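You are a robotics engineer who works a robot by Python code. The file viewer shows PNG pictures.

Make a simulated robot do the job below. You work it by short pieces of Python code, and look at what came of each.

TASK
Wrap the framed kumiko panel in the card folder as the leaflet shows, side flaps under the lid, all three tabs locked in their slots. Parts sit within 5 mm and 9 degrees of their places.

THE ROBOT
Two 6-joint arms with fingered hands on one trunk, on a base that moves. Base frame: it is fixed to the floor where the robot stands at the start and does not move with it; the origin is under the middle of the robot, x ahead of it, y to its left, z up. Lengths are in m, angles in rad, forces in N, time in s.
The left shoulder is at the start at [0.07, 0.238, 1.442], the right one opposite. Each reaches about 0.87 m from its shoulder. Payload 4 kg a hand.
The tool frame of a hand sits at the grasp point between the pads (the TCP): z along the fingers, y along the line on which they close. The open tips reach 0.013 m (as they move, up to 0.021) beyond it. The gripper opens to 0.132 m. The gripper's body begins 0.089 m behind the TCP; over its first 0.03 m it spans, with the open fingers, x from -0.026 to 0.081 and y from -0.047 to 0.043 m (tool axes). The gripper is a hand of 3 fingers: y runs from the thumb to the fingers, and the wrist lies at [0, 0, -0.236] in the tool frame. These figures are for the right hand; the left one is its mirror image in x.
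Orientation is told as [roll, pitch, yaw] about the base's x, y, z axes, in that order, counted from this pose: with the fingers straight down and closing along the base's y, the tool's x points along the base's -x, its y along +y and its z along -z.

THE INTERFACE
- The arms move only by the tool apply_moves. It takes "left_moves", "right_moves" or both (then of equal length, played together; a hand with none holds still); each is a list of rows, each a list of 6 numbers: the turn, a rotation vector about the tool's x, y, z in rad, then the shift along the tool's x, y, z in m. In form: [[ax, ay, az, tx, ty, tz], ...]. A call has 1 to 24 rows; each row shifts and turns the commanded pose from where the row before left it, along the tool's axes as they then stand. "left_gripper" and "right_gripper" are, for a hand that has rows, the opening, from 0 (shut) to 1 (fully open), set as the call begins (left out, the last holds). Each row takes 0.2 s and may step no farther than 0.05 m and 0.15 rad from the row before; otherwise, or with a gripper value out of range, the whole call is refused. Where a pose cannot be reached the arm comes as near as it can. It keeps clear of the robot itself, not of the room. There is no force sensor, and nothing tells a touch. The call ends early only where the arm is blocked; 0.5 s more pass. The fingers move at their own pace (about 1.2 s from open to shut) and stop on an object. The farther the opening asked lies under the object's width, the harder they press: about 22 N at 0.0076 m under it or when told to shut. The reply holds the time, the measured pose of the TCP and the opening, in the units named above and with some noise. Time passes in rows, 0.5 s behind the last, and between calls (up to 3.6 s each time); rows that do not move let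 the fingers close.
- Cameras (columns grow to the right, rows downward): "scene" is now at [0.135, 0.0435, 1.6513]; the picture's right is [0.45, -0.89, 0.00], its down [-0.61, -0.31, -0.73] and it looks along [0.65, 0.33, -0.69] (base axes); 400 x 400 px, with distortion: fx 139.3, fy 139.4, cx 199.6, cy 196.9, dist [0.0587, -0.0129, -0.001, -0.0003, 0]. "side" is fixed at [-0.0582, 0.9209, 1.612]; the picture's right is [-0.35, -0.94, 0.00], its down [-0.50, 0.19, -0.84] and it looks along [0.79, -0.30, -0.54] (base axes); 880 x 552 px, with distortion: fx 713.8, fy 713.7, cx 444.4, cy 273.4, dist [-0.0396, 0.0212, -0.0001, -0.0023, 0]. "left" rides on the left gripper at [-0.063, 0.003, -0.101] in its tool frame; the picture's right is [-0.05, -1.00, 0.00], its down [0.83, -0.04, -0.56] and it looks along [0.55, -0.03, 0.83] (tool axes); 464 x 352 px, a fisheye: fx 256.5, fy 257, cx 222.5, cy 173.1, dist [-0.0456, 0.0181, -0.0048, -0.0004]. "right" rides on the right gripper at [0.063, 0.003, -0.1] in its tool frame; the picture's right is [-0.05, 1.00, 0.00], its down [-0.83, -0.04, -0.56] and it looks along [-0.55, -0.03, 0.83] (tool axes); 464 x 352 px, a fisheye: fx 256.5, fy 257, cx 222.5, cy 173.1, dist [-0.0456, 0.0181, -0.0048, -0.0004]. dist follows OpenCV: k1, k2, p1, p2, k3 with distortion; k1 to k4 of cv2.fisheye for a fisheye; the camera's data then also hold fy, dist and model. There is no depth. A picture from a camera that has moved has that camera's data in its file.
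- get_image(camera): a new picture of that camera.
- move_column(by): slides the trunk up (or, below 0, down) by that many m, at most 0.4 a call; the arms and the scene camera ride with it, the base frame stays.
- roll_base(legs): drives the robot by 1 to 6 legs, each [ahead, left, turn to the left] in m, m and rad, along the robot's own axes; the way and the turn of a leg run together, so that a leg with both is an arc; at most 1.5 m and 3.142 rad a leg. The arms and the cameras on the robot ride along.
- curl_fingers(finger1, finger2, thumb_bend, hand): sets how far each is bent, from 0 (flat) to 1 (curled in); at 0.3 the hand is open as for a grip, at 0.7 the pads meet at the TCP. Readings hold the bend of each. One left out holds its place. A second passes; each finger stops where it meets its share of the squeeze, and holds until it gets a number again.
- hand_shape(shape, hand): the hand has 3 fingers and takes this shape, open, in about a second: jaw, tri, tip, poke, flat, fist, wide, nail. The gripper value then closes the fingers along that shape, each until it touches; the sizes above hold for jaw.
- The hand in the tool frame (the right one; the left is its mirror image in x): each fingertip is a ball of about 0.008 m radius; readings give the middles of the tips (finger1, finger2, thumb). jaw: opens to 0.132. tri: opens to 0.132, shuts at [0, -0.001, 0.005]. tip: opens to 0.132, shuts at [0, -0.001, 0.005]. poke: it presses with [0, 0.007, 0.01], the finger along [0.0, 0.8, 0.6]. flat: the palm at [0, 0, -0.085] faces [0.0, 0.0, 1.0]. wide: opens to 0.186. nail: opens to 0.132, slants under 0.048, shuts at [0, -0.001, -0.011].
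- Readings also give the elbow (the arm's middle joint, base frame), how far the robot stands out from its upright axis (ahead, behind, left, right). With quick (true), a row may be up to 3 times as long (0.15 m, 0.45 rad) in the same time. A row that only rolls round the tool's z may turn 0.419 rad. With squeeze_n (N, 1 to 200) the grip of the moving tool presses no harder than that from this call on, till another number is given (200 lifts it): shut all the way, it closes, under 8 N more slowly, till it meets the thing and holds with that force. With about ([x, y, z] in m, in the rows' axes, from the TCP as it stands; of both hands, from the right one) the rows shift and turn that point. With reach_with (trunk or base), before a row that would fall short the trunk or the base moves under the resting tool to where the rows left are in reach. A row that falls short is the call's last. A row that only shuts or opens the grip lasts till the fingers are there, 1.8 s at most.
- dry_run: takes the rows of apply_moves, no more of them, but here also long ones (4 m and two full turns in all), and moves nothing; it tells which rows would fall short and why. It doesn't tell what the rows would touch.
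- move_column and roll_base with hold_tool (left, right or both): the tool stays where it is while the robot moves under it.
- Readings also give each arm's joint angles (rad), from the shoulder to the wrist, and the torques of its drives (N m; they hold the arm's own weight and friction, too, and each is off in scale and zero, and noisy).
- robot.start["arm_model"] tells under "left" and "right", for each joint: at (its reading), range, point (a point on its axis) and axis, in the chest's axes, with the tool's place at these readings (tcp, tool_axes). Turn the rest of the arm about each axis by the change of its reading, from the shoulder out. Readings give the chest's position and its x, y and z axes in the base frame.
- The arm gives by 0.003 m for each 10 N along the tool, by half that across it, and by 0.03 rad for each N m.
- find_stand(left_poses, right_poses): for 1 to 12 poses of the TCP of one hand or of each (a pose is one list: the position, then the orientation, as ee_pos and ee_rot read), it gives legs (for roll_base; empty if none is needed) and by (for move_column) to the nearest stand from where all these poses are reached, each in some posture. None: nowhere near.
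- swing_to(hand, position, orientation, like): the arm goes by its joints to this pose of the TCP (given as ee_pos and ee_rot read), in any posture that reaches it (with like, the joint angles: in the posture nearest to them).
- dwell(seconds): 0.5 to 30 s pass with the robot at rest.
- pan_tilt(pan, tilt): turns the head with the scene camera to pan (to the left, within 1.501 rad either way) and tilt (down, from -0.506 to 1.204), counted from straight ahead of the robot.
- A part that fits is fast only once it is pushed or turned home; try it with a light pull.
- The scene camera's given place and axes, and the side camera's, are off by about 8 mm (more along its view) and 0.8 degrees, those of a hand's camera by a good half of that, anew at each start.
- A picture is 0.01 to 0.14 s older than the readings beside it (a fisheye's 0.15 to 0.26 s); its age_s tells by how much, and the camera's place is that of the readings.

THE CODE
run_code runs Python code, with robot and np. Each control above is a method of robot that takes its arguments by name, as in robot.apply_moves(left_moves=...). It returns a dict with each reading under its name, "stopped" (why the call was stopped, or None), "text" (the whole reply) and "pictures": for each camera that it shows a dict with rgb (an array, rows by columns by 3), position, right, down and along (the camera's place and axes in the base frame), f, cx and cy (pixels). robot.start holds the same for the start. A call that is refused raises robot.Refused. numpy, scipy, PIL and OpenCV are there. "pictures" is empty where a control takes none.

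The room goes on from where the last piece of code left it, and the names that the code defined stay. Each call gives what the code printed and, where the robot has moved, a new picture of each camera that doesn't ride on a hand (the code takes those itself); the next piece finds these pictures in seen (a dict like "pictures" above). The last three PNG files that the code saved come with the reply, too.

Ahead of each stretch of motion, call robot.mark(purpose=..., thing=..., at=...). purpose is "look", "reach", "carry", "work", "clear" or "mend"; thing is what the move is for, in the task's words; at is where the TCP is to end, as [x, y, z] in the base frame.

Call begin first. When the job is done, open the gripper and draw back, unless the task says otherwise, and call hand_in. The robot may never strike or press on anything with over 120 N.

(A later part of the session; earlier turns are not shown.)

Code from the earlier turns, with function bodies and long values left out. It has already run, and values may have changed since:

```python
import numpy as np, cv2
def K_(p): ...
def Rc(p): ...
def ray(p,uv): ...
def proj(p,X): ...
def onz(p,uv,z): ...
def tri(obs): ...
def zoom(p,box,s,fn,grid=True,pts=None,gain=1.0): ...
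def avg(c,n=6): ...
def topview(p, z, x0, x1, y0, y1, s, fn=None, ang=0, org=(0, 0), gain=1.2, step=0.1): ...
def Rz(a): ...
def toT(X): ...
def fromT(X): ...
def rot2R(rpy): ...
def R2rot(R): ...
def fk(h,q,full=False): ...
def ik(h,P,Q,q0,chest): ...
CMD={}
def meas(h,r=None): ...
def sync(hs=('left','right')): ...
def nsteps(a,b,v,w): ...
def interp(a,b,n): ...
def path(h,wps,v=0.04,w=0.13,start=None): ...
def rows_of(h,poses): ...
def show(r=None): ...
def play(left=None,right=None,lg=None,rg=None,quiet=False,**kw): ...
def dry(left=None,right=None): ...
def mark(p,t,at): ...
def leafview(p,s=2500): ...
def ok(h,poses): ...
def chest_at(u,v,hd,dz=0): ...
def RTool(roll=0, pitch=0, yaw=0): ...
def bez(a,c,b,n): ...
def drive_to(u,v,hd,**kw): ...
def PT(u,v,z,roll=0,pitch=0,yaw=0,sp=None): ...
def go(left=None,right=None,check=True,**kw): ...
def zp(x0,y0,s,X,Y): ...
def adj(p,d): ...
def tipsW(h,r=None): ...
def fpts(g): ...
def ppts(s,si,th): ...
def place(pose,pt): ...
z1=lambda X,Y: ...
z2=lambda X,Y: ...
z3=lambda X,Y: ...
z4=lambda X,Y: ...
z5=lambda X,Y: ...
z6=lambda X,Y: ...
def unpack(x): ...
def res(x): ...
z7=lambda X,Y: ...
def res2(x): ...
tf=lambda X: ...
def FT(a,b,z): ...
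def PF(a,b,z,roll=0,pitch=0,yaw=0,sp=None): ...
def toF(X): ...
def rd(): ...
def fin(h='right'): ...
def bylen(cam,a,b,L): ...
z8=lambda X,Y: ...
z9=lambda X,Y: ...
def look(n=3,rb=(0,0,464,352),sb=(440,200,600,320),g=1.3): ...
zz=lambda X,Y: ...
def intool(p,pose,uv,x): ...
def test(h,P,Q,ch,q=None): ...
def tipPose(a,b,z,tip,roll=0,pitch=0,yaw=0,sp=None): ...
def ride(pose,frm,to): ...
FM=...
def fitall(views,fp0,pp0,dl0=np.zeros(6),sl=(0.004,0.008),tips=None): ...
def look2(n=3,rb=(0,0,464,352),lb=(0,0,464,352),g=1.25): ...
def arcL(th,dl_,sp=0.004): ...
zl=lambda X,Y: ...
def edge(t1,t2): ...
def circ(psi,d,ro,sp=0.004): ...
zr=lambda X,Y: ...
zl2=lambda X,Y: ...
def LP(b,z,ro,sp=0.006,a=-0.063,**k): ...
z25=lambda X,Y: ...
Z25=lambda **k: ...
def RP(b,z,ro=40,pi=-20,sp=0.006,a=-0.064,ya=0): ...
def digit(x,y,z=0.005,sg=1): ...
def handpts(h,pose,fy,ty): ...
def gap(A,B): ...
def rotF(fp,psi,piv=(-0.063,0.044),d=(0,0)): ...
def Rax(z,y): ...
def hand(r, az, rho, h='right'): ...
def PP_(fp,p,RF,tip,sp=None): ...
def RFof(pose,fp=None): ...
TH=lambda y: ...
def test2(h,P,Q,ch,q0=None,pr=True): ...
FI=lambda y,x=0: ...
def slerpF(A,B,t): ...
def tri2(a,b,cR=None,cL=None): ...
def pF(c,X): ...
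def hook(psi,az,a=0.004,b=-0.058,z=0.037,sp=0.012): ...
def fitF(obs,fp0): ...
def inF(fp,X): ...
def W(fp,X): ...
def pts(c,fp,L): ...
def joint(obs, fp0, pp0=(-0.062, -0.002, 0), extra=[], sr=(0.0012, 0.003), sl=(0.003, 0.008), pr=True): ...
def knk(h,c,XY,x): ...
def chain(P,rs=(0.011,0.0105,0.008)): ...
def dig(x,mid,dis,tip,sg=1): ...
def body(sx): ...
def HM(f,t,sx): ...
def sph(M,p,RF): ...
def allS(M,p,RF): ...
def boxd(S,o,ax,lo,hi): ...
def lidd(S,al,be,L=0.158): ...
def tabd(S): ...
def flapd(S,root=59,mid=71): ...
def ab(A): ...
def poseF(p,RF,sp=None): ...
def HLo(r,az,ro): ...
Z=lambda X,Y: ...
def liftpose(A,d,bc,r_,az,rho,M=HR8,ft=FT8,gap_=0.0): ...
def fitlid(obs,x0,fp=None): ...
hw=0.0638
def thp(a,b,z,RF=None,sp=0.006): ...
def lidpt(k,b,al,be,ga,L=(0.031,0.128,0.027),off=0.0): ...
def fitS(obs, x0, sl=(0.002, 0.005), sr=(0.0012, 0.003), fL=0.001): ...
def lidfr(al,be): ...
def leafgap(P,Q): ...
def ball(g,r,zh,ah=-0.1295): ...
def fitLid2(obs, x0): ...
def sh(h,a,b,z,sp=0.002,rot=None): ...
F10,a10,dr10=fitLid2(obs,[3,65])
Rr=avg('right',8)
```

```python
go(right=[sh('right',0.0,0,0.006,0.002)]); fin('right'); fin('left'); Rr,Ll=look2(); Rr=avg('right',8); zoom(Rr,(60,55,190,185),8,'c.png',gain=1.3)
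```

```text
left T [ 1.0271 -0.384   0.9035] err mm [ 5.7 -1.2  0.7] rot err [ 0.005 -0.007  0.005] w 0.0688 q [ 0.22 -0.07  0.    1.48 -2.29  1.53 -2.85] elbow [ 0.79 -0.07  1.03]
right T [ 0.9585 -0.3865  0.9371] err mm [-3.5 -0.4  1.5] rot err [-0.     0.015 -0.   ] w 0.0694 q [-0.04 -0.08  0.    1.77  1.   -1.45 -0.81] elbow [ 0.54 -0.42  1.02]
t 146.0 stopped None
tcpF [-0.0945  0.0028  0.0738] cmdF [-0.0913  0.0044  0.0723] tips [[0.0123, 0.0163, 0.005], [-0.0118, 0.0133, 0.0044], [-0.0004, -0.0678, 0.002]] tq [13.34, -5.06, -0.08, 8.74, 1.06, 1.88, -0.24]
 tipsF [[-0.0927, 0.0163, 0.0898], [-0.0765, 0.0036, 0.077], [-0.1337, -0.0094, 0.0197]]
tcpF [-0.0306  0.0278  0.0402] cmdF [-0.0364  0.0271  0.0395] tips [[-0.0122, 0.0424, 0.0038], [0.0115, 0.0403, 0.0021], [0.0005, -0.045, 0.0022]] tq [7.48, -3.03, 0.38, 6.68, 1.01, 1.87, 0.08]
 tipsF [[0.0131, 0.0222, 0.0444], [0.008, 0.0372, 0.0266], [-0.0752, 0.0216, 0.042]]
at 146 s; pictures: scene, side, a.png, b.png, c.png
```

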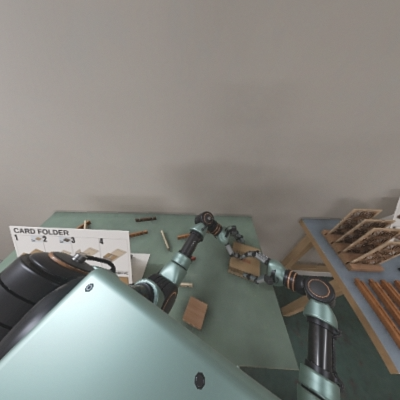

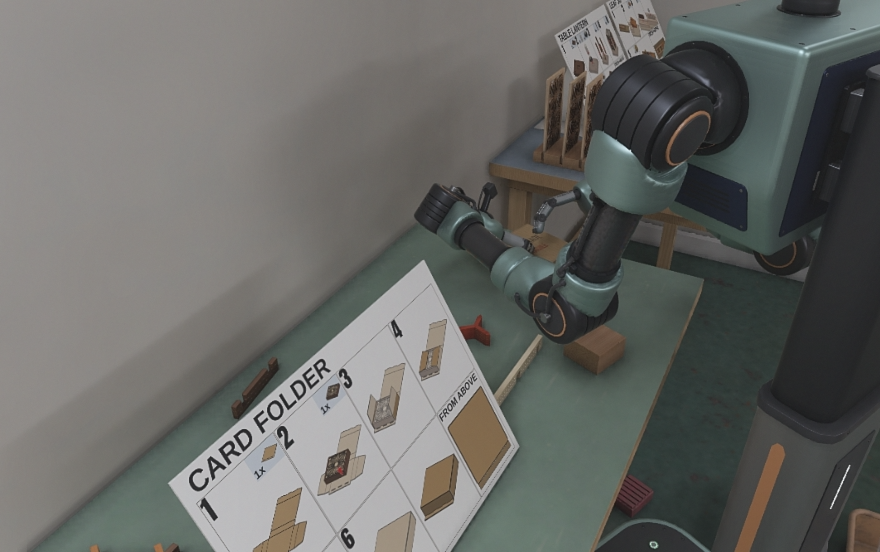

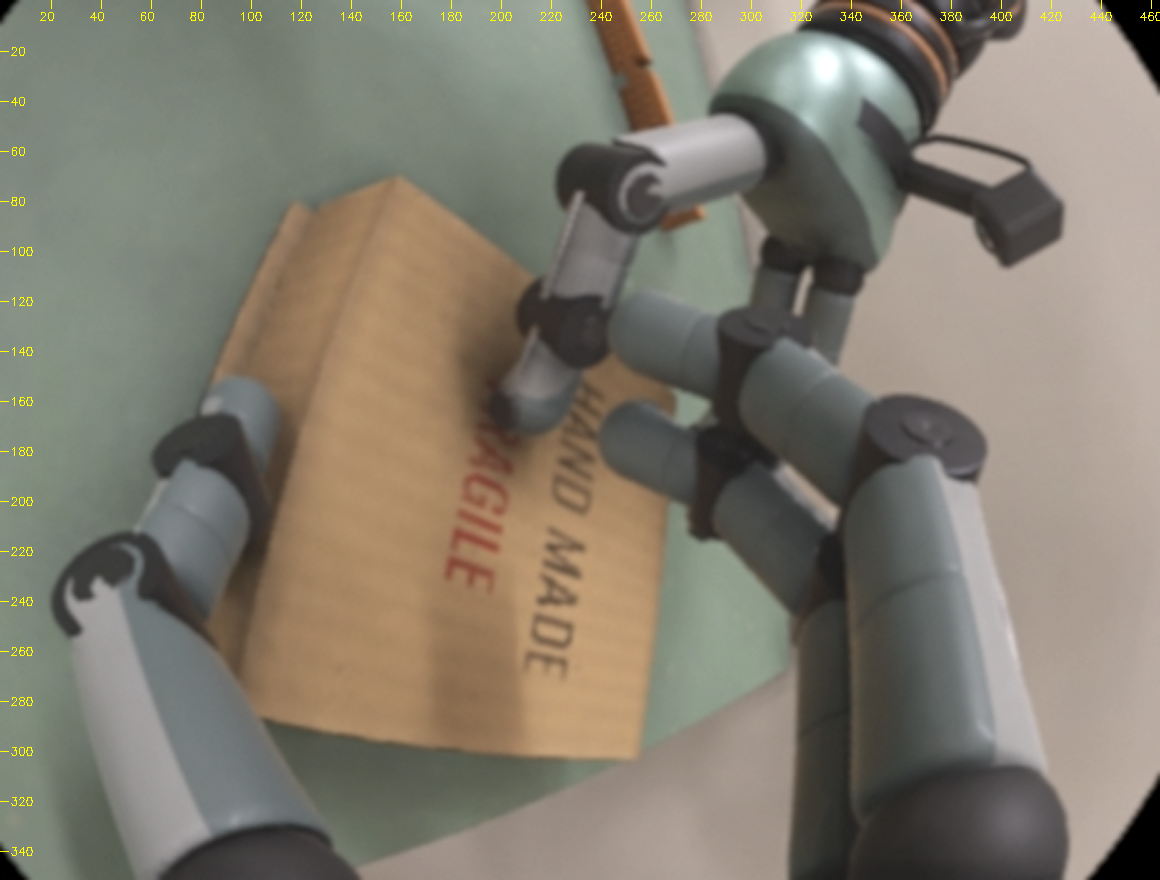

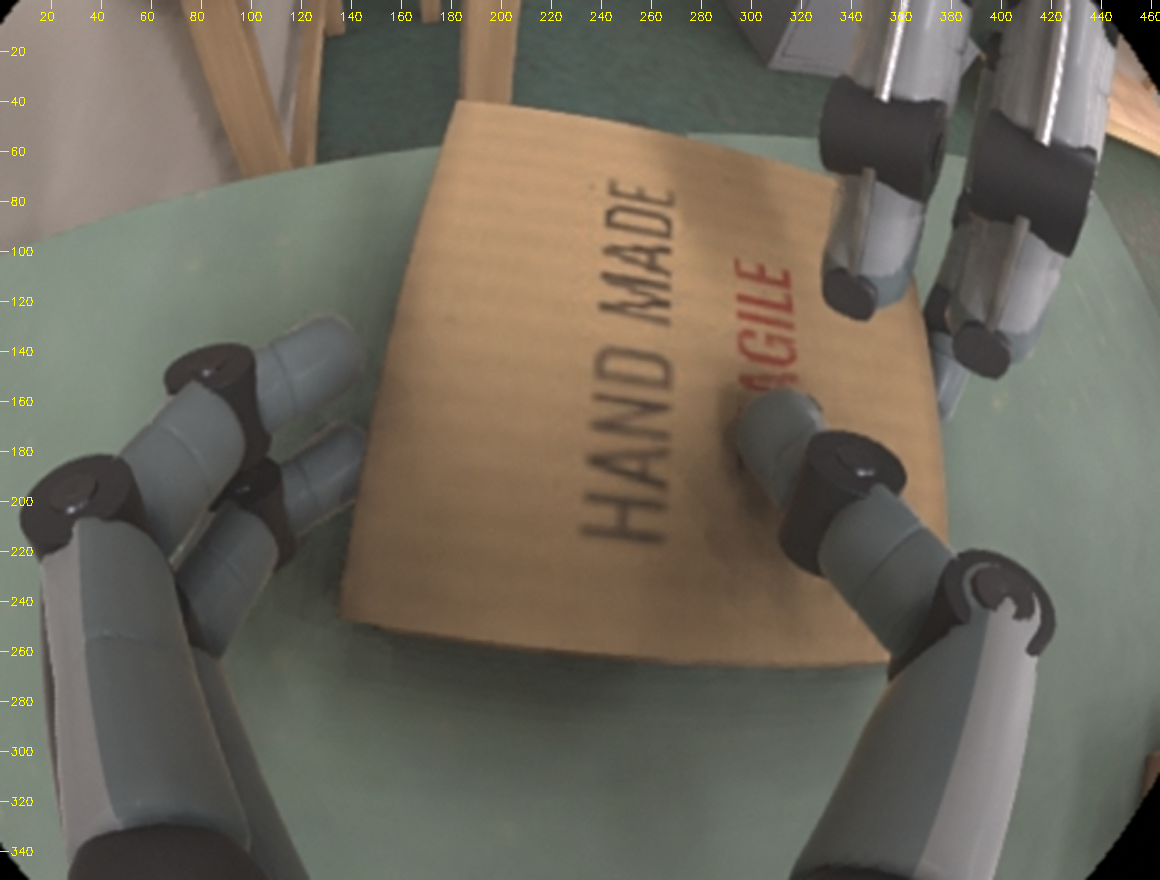

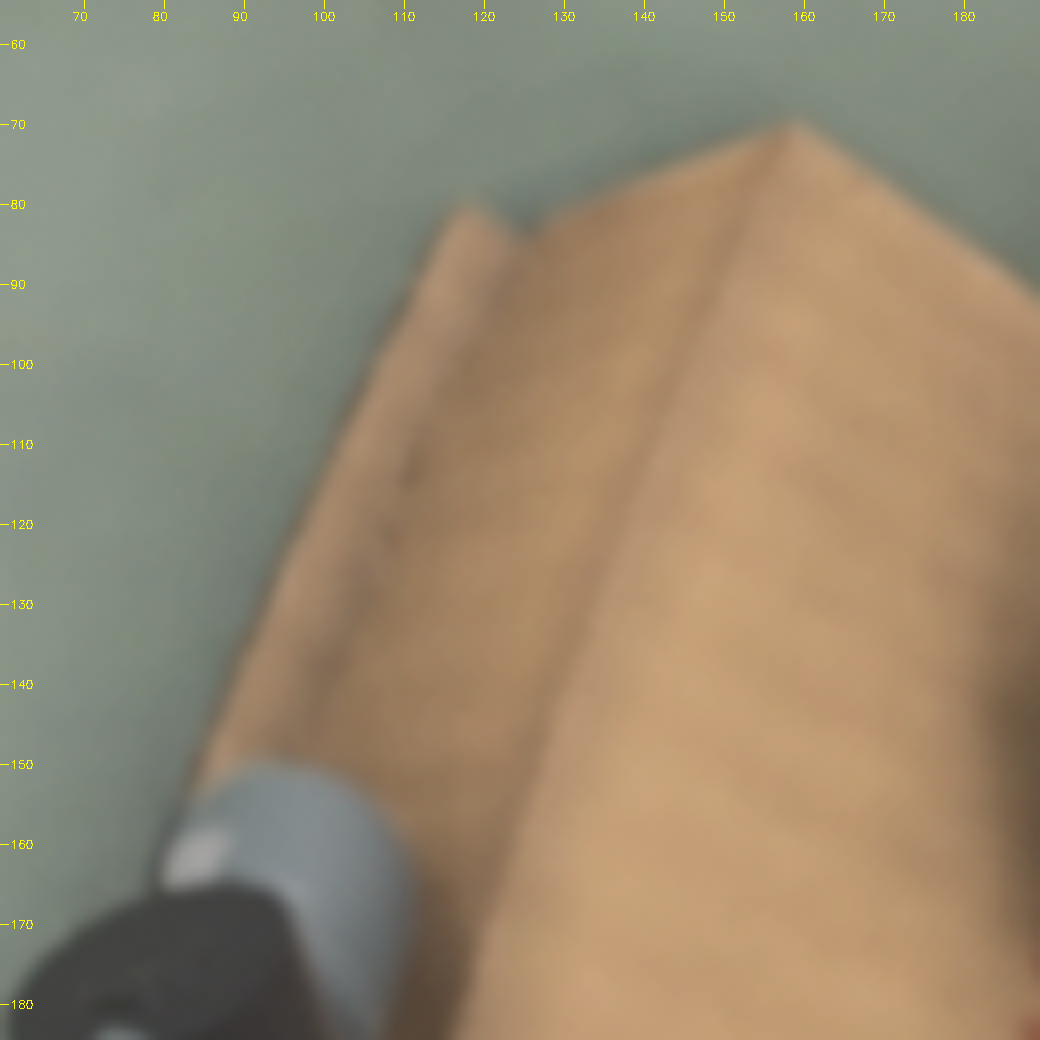

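```python
LL=np.array([0.0293,0.1282,0.0287])
Ll=avg('left',6)
zc=lambda X,Y:np.array(zp(60,55,8,X,Y))
obs=[('left',Ll,(1,hw),Z(339,615)),('left',Ll,(1,-hw),Z(458,100)),('right',Rr,(3,hw),zc(528,240)),('right',Rr,(2,-hw),Z(238,713)),('right',Rr,(2,hw),zc(793,120)),('right',Rr,(1,-hw),Z(636,759)),('right',Rr,FM['lipL'],zc(468,203))]
F11,ang,L11,dr11,dl11=fitS(obs,[88,90,80],fL=0.0004); print('hinge',lidpt(2,0,*ang,L=L11),'end',lidpt(3,0,*ang,L=L11),'wall abs',ang.sum()-180)
print(inF(F11,tipsW('right')).round(4),inF(F11,tipsW('left')).round(4))
cR=adj(Rr,dr11)
L=[(-0.1415,b_,0) for b_ in (0.0638,0.04,0.02,0)]+[(-0.131,b_,0) for b_ in (0.052,0.028,0.012)]
zoom(Rr,(70,60,170,170),9,'a.png',gain=1.5,pts=pts(cR,F11,L))
```

```text
F [ 1.0509 -0.4206  0.8633 -0.2893] angles [87.1 92.6 76.6] L [0.0298 0.1282 0.029 ] res [[0.1, -0.4], [-0.5, 0.6], [1.2, -1.2], [-0.5, 1.1], [-0.7, 1.5], [-1.5, -1.6], [0.6, -0.8]]
dr+ [-0.0016 -0.0007  0.0001  0.0025 -0.0021  0.003 ] dl+ [-0.0049 -0.0006  0.0043 -0.0011 -0.0025 -0.0017]
hinge [-0.12673703  0.          0.02887963] end [-0.13356473  0.          0.00069213] wall abs 76.38382371925991
[[-0.0959  0.0198  0.0898]
 [-0.0803  0.0063  0.077 ]
 [-0.138  -0.0039  0.0197]] [[ 0.0101  0.0205  0.0444]
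 [ 0.0057  0.0358  0.0266]
 [-0.0781  0.0242  0.042 ]]
at 146 s; pictures: a.png
```

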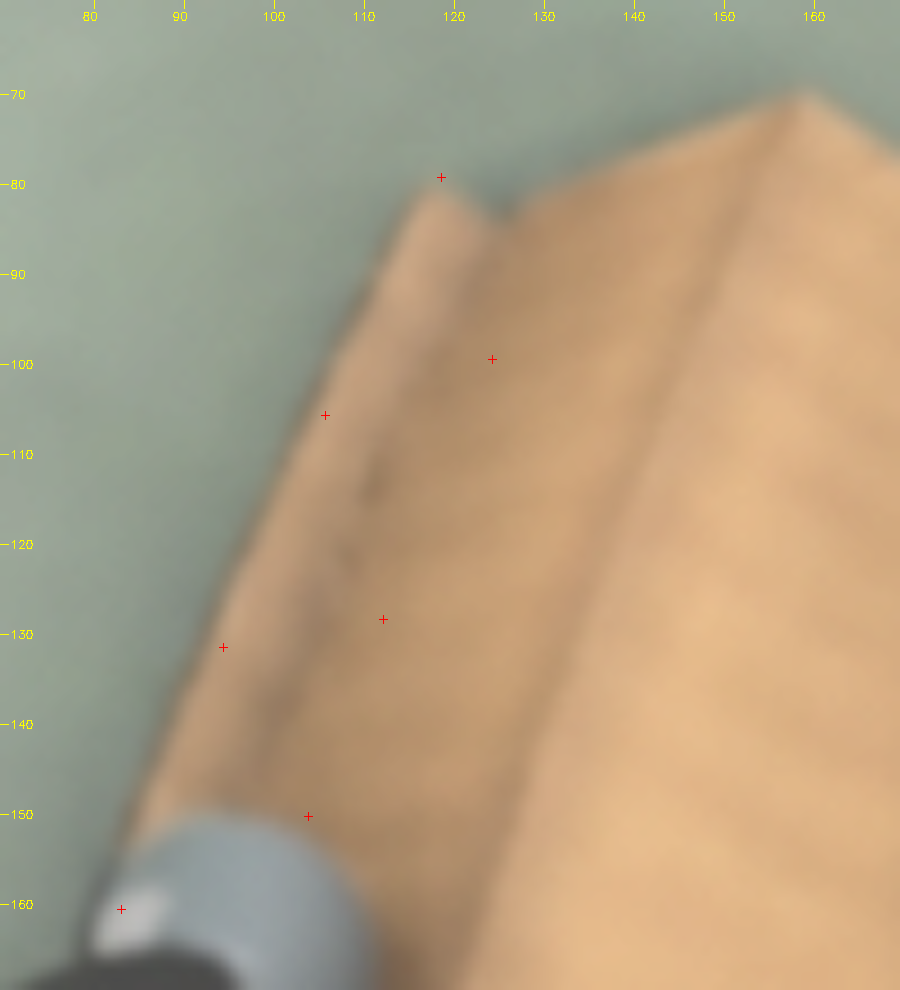

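```python
FP=F11.copy()
go(right=[sh('right',0.0035,0,0.002,0.002)]); fin('right'); fin('left'); Rr,Ll=look2(); Rr=avg('right',8); zoom(Rr,(60,55,190,185),8,'c.png',gain=1.4)
```

```text
left T [ 1.0269 -0.3838  0.9035] err mm [ 5.6 -0.9  0.7] rot err [ 0.006 -0.008  0.005] w 0.068 q [ 0.22 -0.07  0.    1.48 -2.29  1.53 -2.86] elbow [ 0.79 -0.07  1.03]
right T [ 0.9618 -0.3884  0.9383] err mm [-3.5 -1.3  0.7] rot err [-0.002  0.013 -0.   ] w 0.071 q [-0.03 -0.08  0.    1.77  1.   -1.45 -0.81] elbow [ 0.54 -0.42  1.02]
t 147.1 stopped None
tcpF [-0.0946  0.0055  0.075 ] cmdF [-0.0916  0.0078  0.0743] tips [[0.0123, 0.0163, 0.005], [-0.0118, 0.0133, 0.0044], [-0.0003, -0.0699, 0.0013]] tq [15.24, -5.63, 0.08, 8.99, 1.25, 2.09, -0.24]
 tipsF [[-0.0922, 0.0189, 0.091], [-0.0765, 0.0054, 0.0783], [-0.1357, -0.0058, 0.0196]]
tcpF [-0.0335  0.0285  0.0402] cmdF [-0.0391  0.0278  0.0395] tips [[-0.0122, 0.0424, 0.0038], [0.0118, 0.0424, 0.0029], [0.001, -0.042, 0.0011]] tq [7.8, -3.12, 0.77, 7.23, 1.17, 2.11, 0.11]
 tipsF [[0.0099, 0.0208, 0.0444], [0.0075, 0.0357, 0.0257], [-0.0754, 0.0257, 0.042]]
at 147 s; pictures: scene, side, a.png, b.png, c.png
```

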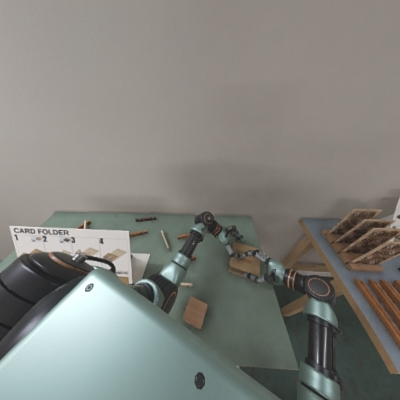

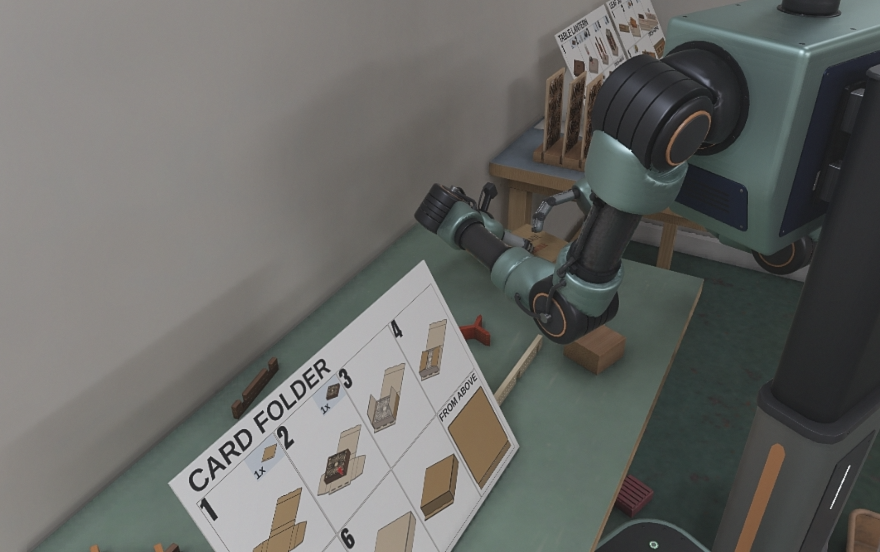

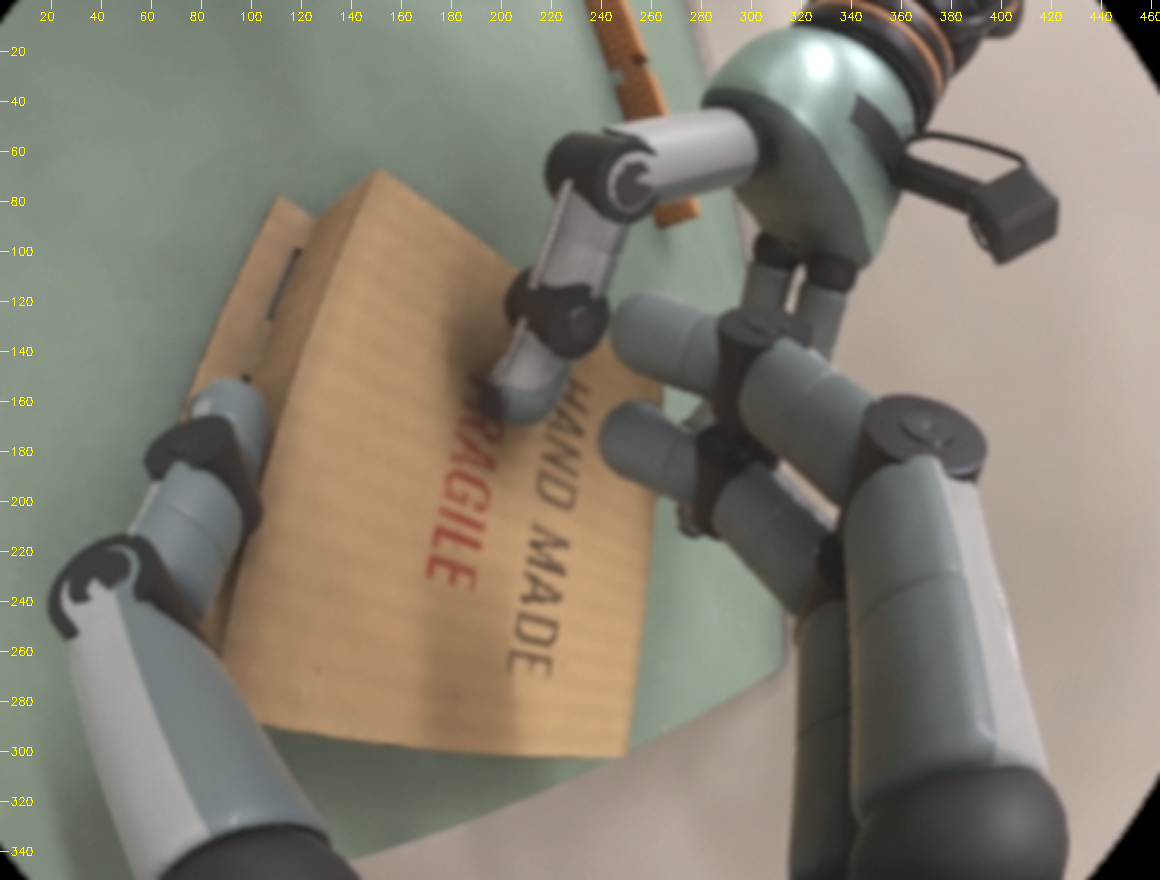

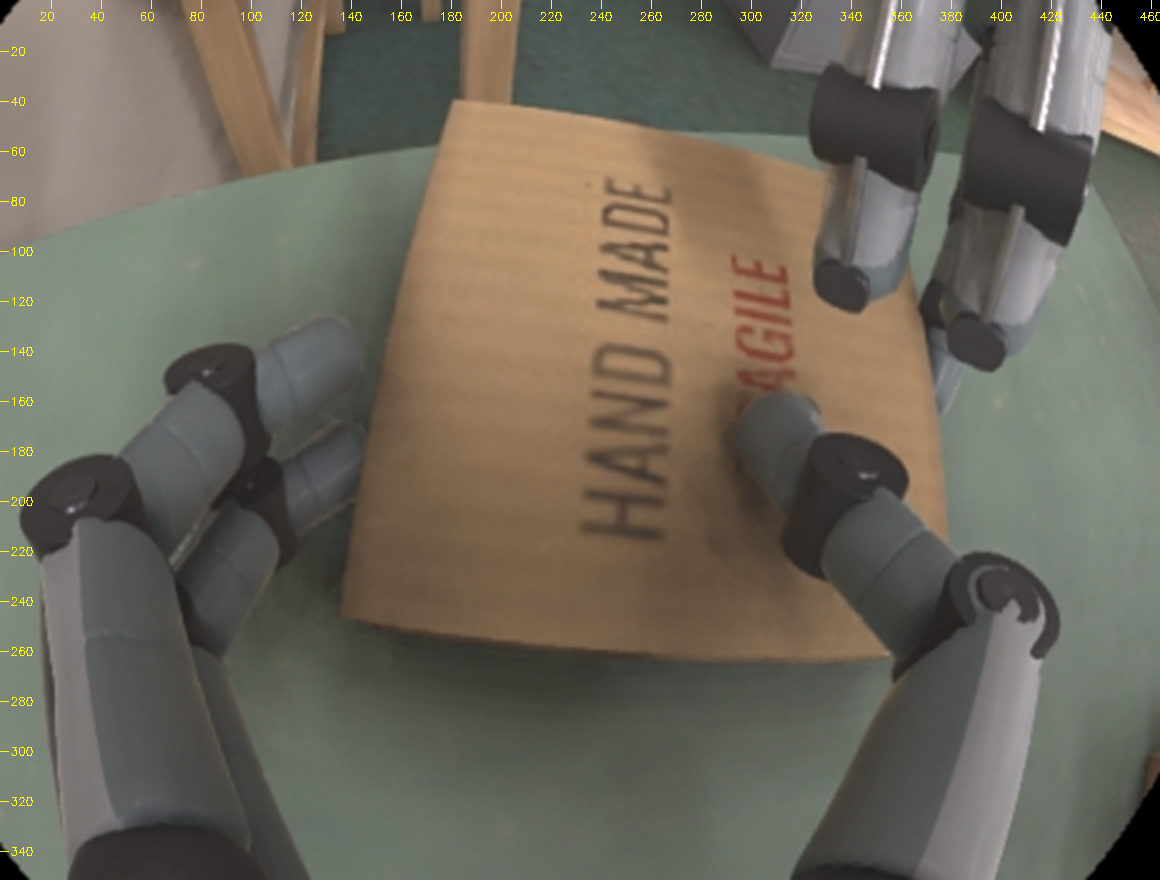

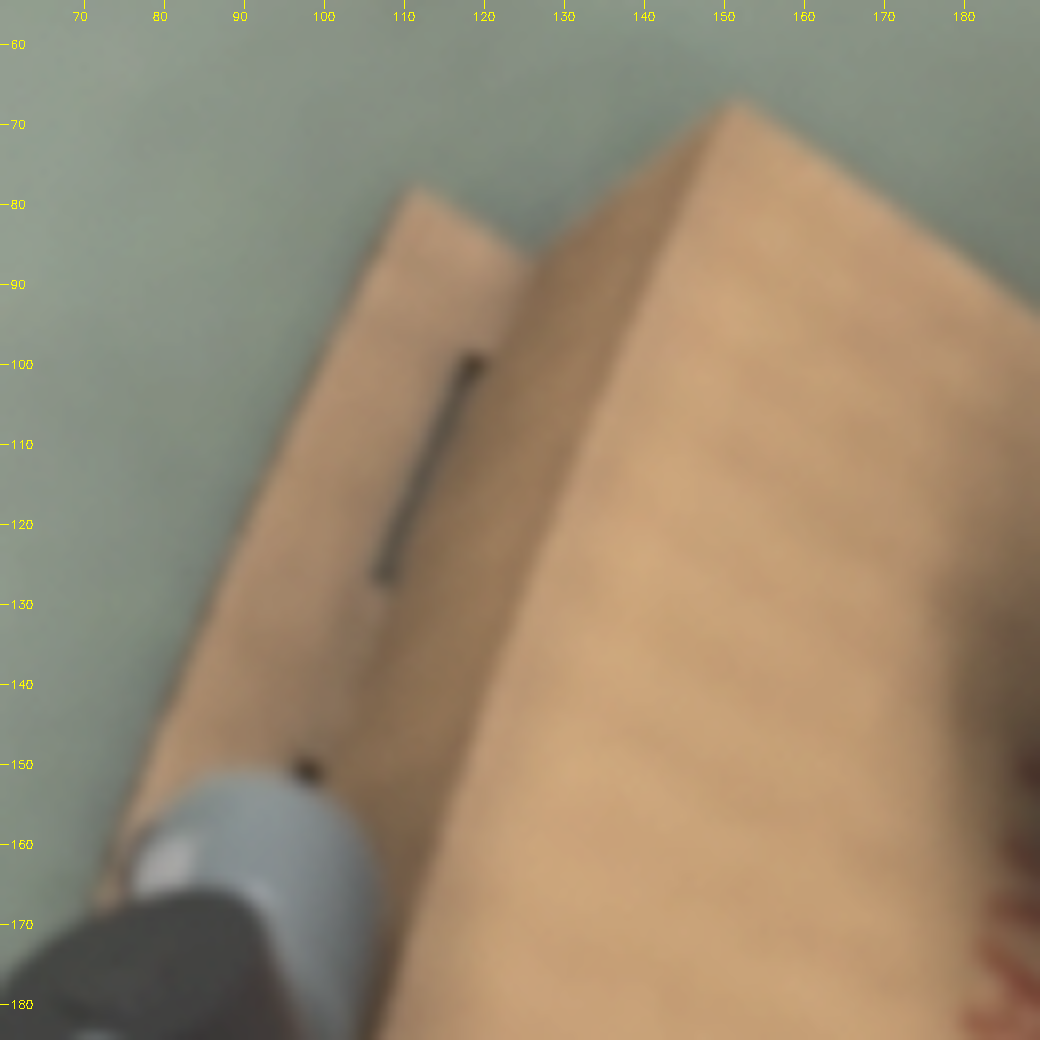

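```python
Ll=avg('left',4)
obs=[('left',Ll,(1,hw),Z(341,616)),('left',Ll,(1,-hw),Z(453,100)),('right',Rr,(3,hw),zc(535,262)),('right',Rr,(2,hw),zc(738,98)),('right',Rr,(1,-hw),Z(624,757)),('right',Rr,FM['lipL'],zc(415,183)),('right',Rr,(-0.131,0.0519,0),zc(465,352)),('right',Rr,(-0.131,0.0281,0),zc(372,582))]
F12,ang,L12,dr12,dl12=fitS(obs,[88,90,90],fL=0.0004); print('hinge',lidpt(2,0,*ang,L=L12),'end',lidpt(3,0,*ang,L=L12),'wall abs',ang.sum()-180)
FP=F12.copy()
mark('work','tabs',sh('right',-0.002,0,-0.008)[0])
go(left=[sh('left',0,0,-0.0065,0.0017)],right=[sh('right',-0.002,0,-0.008,0.0021)]); fin('right'); fin('left'); Rr,Ll=look2(); Rr=avg('right',8); zoom(Rr,(60,55,190,185),8,'c.png',gain=1.4)
```

```text
F [ 1.0502 -0.4202  0.8633 -0.2757] angles [88.6 90.7 91.1] L [0.0295 0.1282 0.0289] res [[0.1, -0.4], [-0.4, 0.6], [0.7, -1.1], [-0.6, 0.6], [-0.4, -0.1], [0.7, 0.2], [0.1, -0.5], [-0.8, 0.4]]
dr+ [-0.0012 -0.0006  0.0001  0.0009 -0.001   0.0011] dl+ [-0.0031 -0.0003  0.0045 -0.0012 -0.002  -0.0018]
hinge [-0.12743647  0.          0.02970814] end [-0.12724357  0.          0.00080589] wall abs 90.38239977775356
left T [ 1.0265 -0.3846  0.9007] err mm [ 5.1 -1.8  4.4] rot err [ 0.003 -0.003  0.003] w 0.0687 q [ 0.22 -0.07  0.    1.46 -2.28  1.52 -2.87] elbow [ 0.79 -0.06  1.04]
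right T [ 0.9613 -0.3869  0.9323] err mm [-2.2 -0.4  2.7] rot err [-0.004  0.011  0.001] w 0.0687 q [-0.03 -0.08  0.    1.75  1.01 -1.44 -0.83] elbow [ 0.54 -0.42  1.02]
t 148.4 stopped None
tcpF [-0.0946  0.0078  0.069 ] cmdF [-0.0927  0.0088  0.0663] tips [[0.0123, 0.0163, 0.005], [-0.0118, 0.0133, 0.0044], [0.0004, -0.0666, 0.002]] tq [12.5, -4.42, 0.05, 7.18, 0.52, 1.83, -0.25]
 tipsF [[-0.0921, 0.0212, 0.085], [-0.0766, 0.0075, 0.0723], [-0.134, -0.0015, 0.0161]]
tcpF [-0.0325  0.0278  0.0374] cmdF [-0.0379  0.0281  0.033 ] tips [[-0.0122, 0.0424, 0.0038], [0.0118, 0.0424, 0.0029], [0.0003, -0.0438, 0.0013]] tq [6.13, -2.5, 0.54, 3.92, 0.52, 1.9, -0.16]
 tipsF [[0.0108, 0.0194, 0.0414], [0.0086, 0.0342, 0.0227], [-0.0762, 0.025, 0.04]]
at 148 s; pictures: scene, side, a.png, b.png, c.png
```

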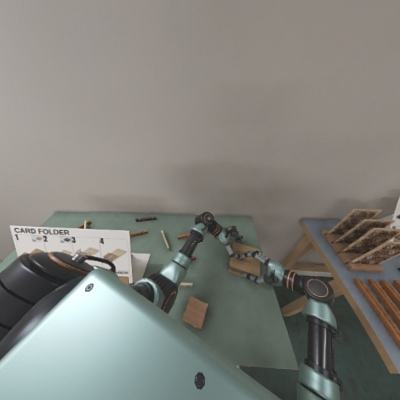

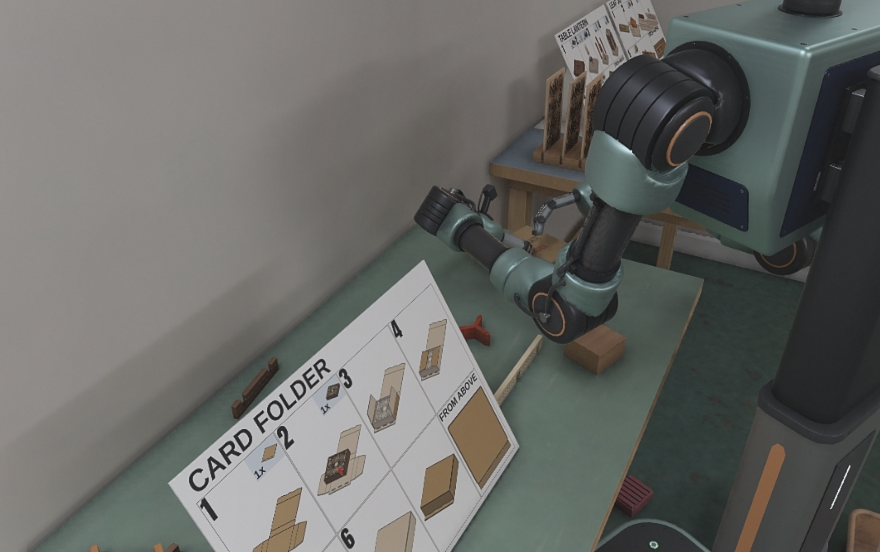

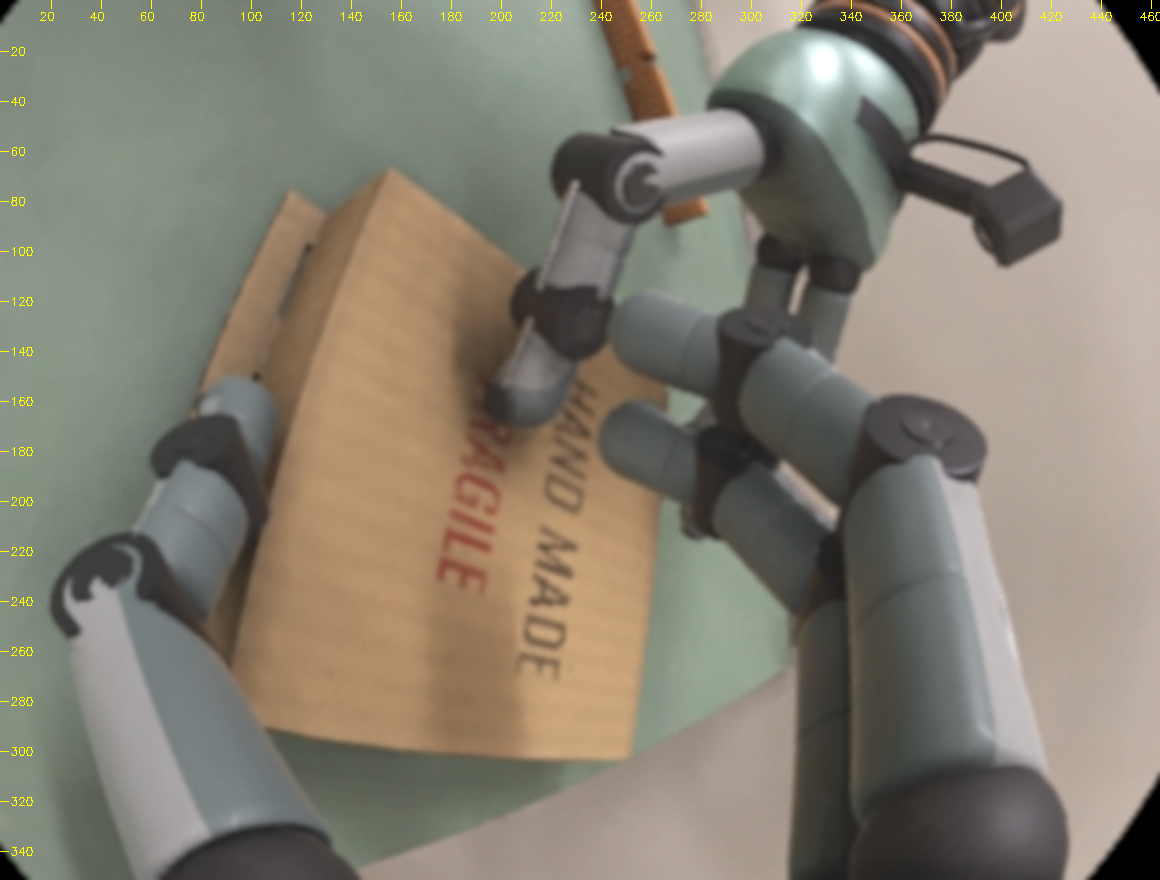

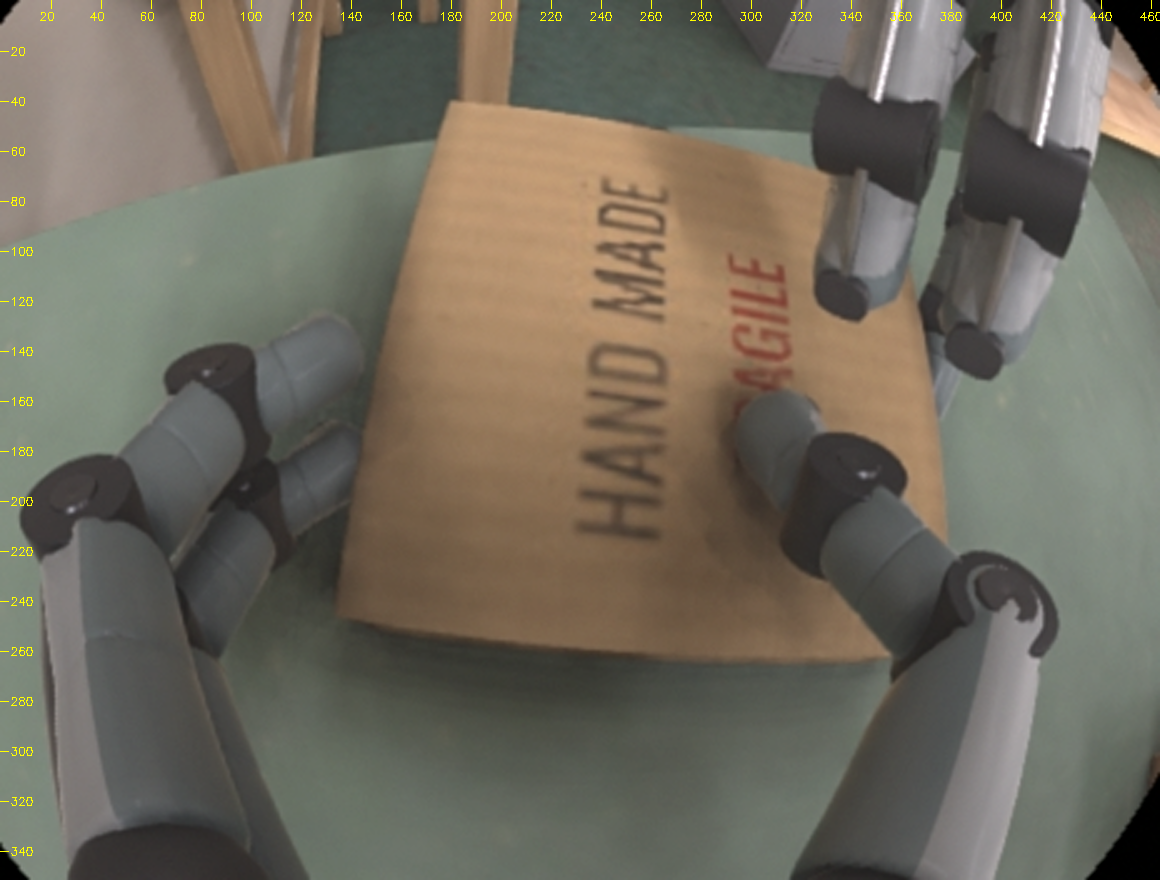

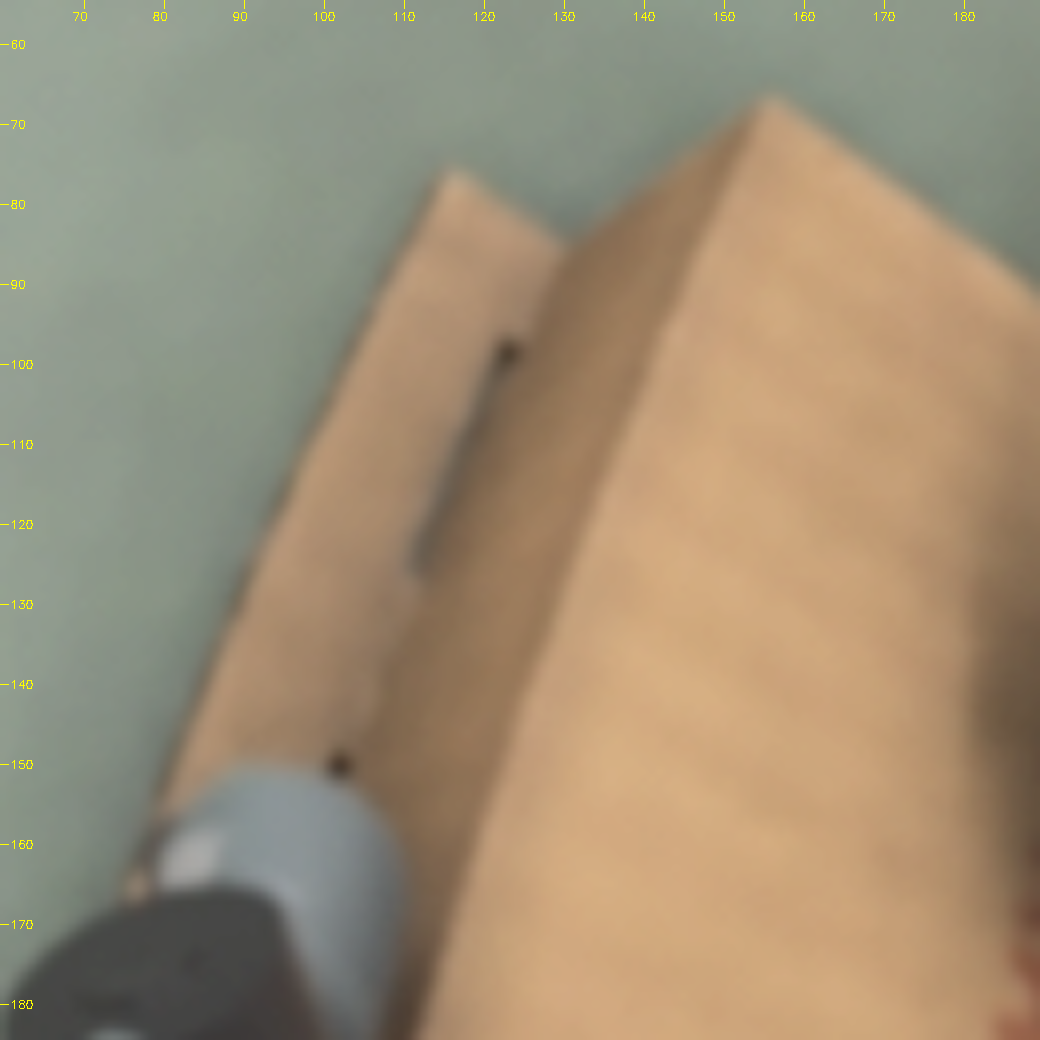

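```python
RPs=RFof(CMD['right'])
w=[sh('right',-0.007,0,-0.001,0.0035),sh('right',-0.016,-0.002,0.002,0.005),thp(-0.148,-0.004,0.046,RPs,0.015)]
mark('reach','tabs',w[-1][0])
go(right=w); fin('right'); fin('left'); Rr,Ll=look2(); Rr=avg('right',8); zoom(Rr,(70,60,230,300),4.5,'c.png',gain=1.4)
```

```text
left T [ 1.0221 -0.3851  0.8993] err mm [ 0.8 -2.2  3. ] rot err [-0.001  0.007 -0.002] w 0.0679 q [ 0.22 -0.07  0.    1.46 -2.28  1.52 -2.86] elbow [ 0.79 -0.07  1.04]
right T [ 0.9413 -0.3861  0.9619] err mm [-1.5  0.3  2.1] rot err [-0.003 -0.007 -0.003] w 0.0632 q [-0.09 -0.06  0.    1.89  1.02 -1.47 -0.77] elbow [ 0.52 -0.42  1.02]
t 150.3 stopped None
tcpF [-0.1141  0.0031  0.0986] cmdF [-0.1126  0.0032  0.0965] tips [[0.0123, 0.0163, 0.005], [-0.0118, 0.0133, 0.0044], [0.0003, -0.0617, 0.0041]] tq [7.68, -1.6, 0.03, 7.36, 0.87, 0.26, -0.03]
 tipsF [[-0.1118, 0.0164, 0.1147], [-0.0961, 0.0027, 0.1022], [-0.1489, -0.0033, 0.0479]]
tcpF [-0.0366  0.0261  0.036 ] cmdF [-0.0379  0.0281  0.033 ] tips [[-0.0122, 0.0424, 0.0038], [0.0119, 0.0394, 0.003], [-0.0003, -0.044, 0.002]] tq [8.55, -1.02, 0.37, 5.9, -0.2, 0.14, -0.24]
 tipsF [[0.0067, 0.0175, 0.0398], [0.0014, 0.0321, 0.0211], [-0.0804, 0.0227, 0.0391]]
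at 150 s; pictures: scene, side, a.png, b.png, c.png
```

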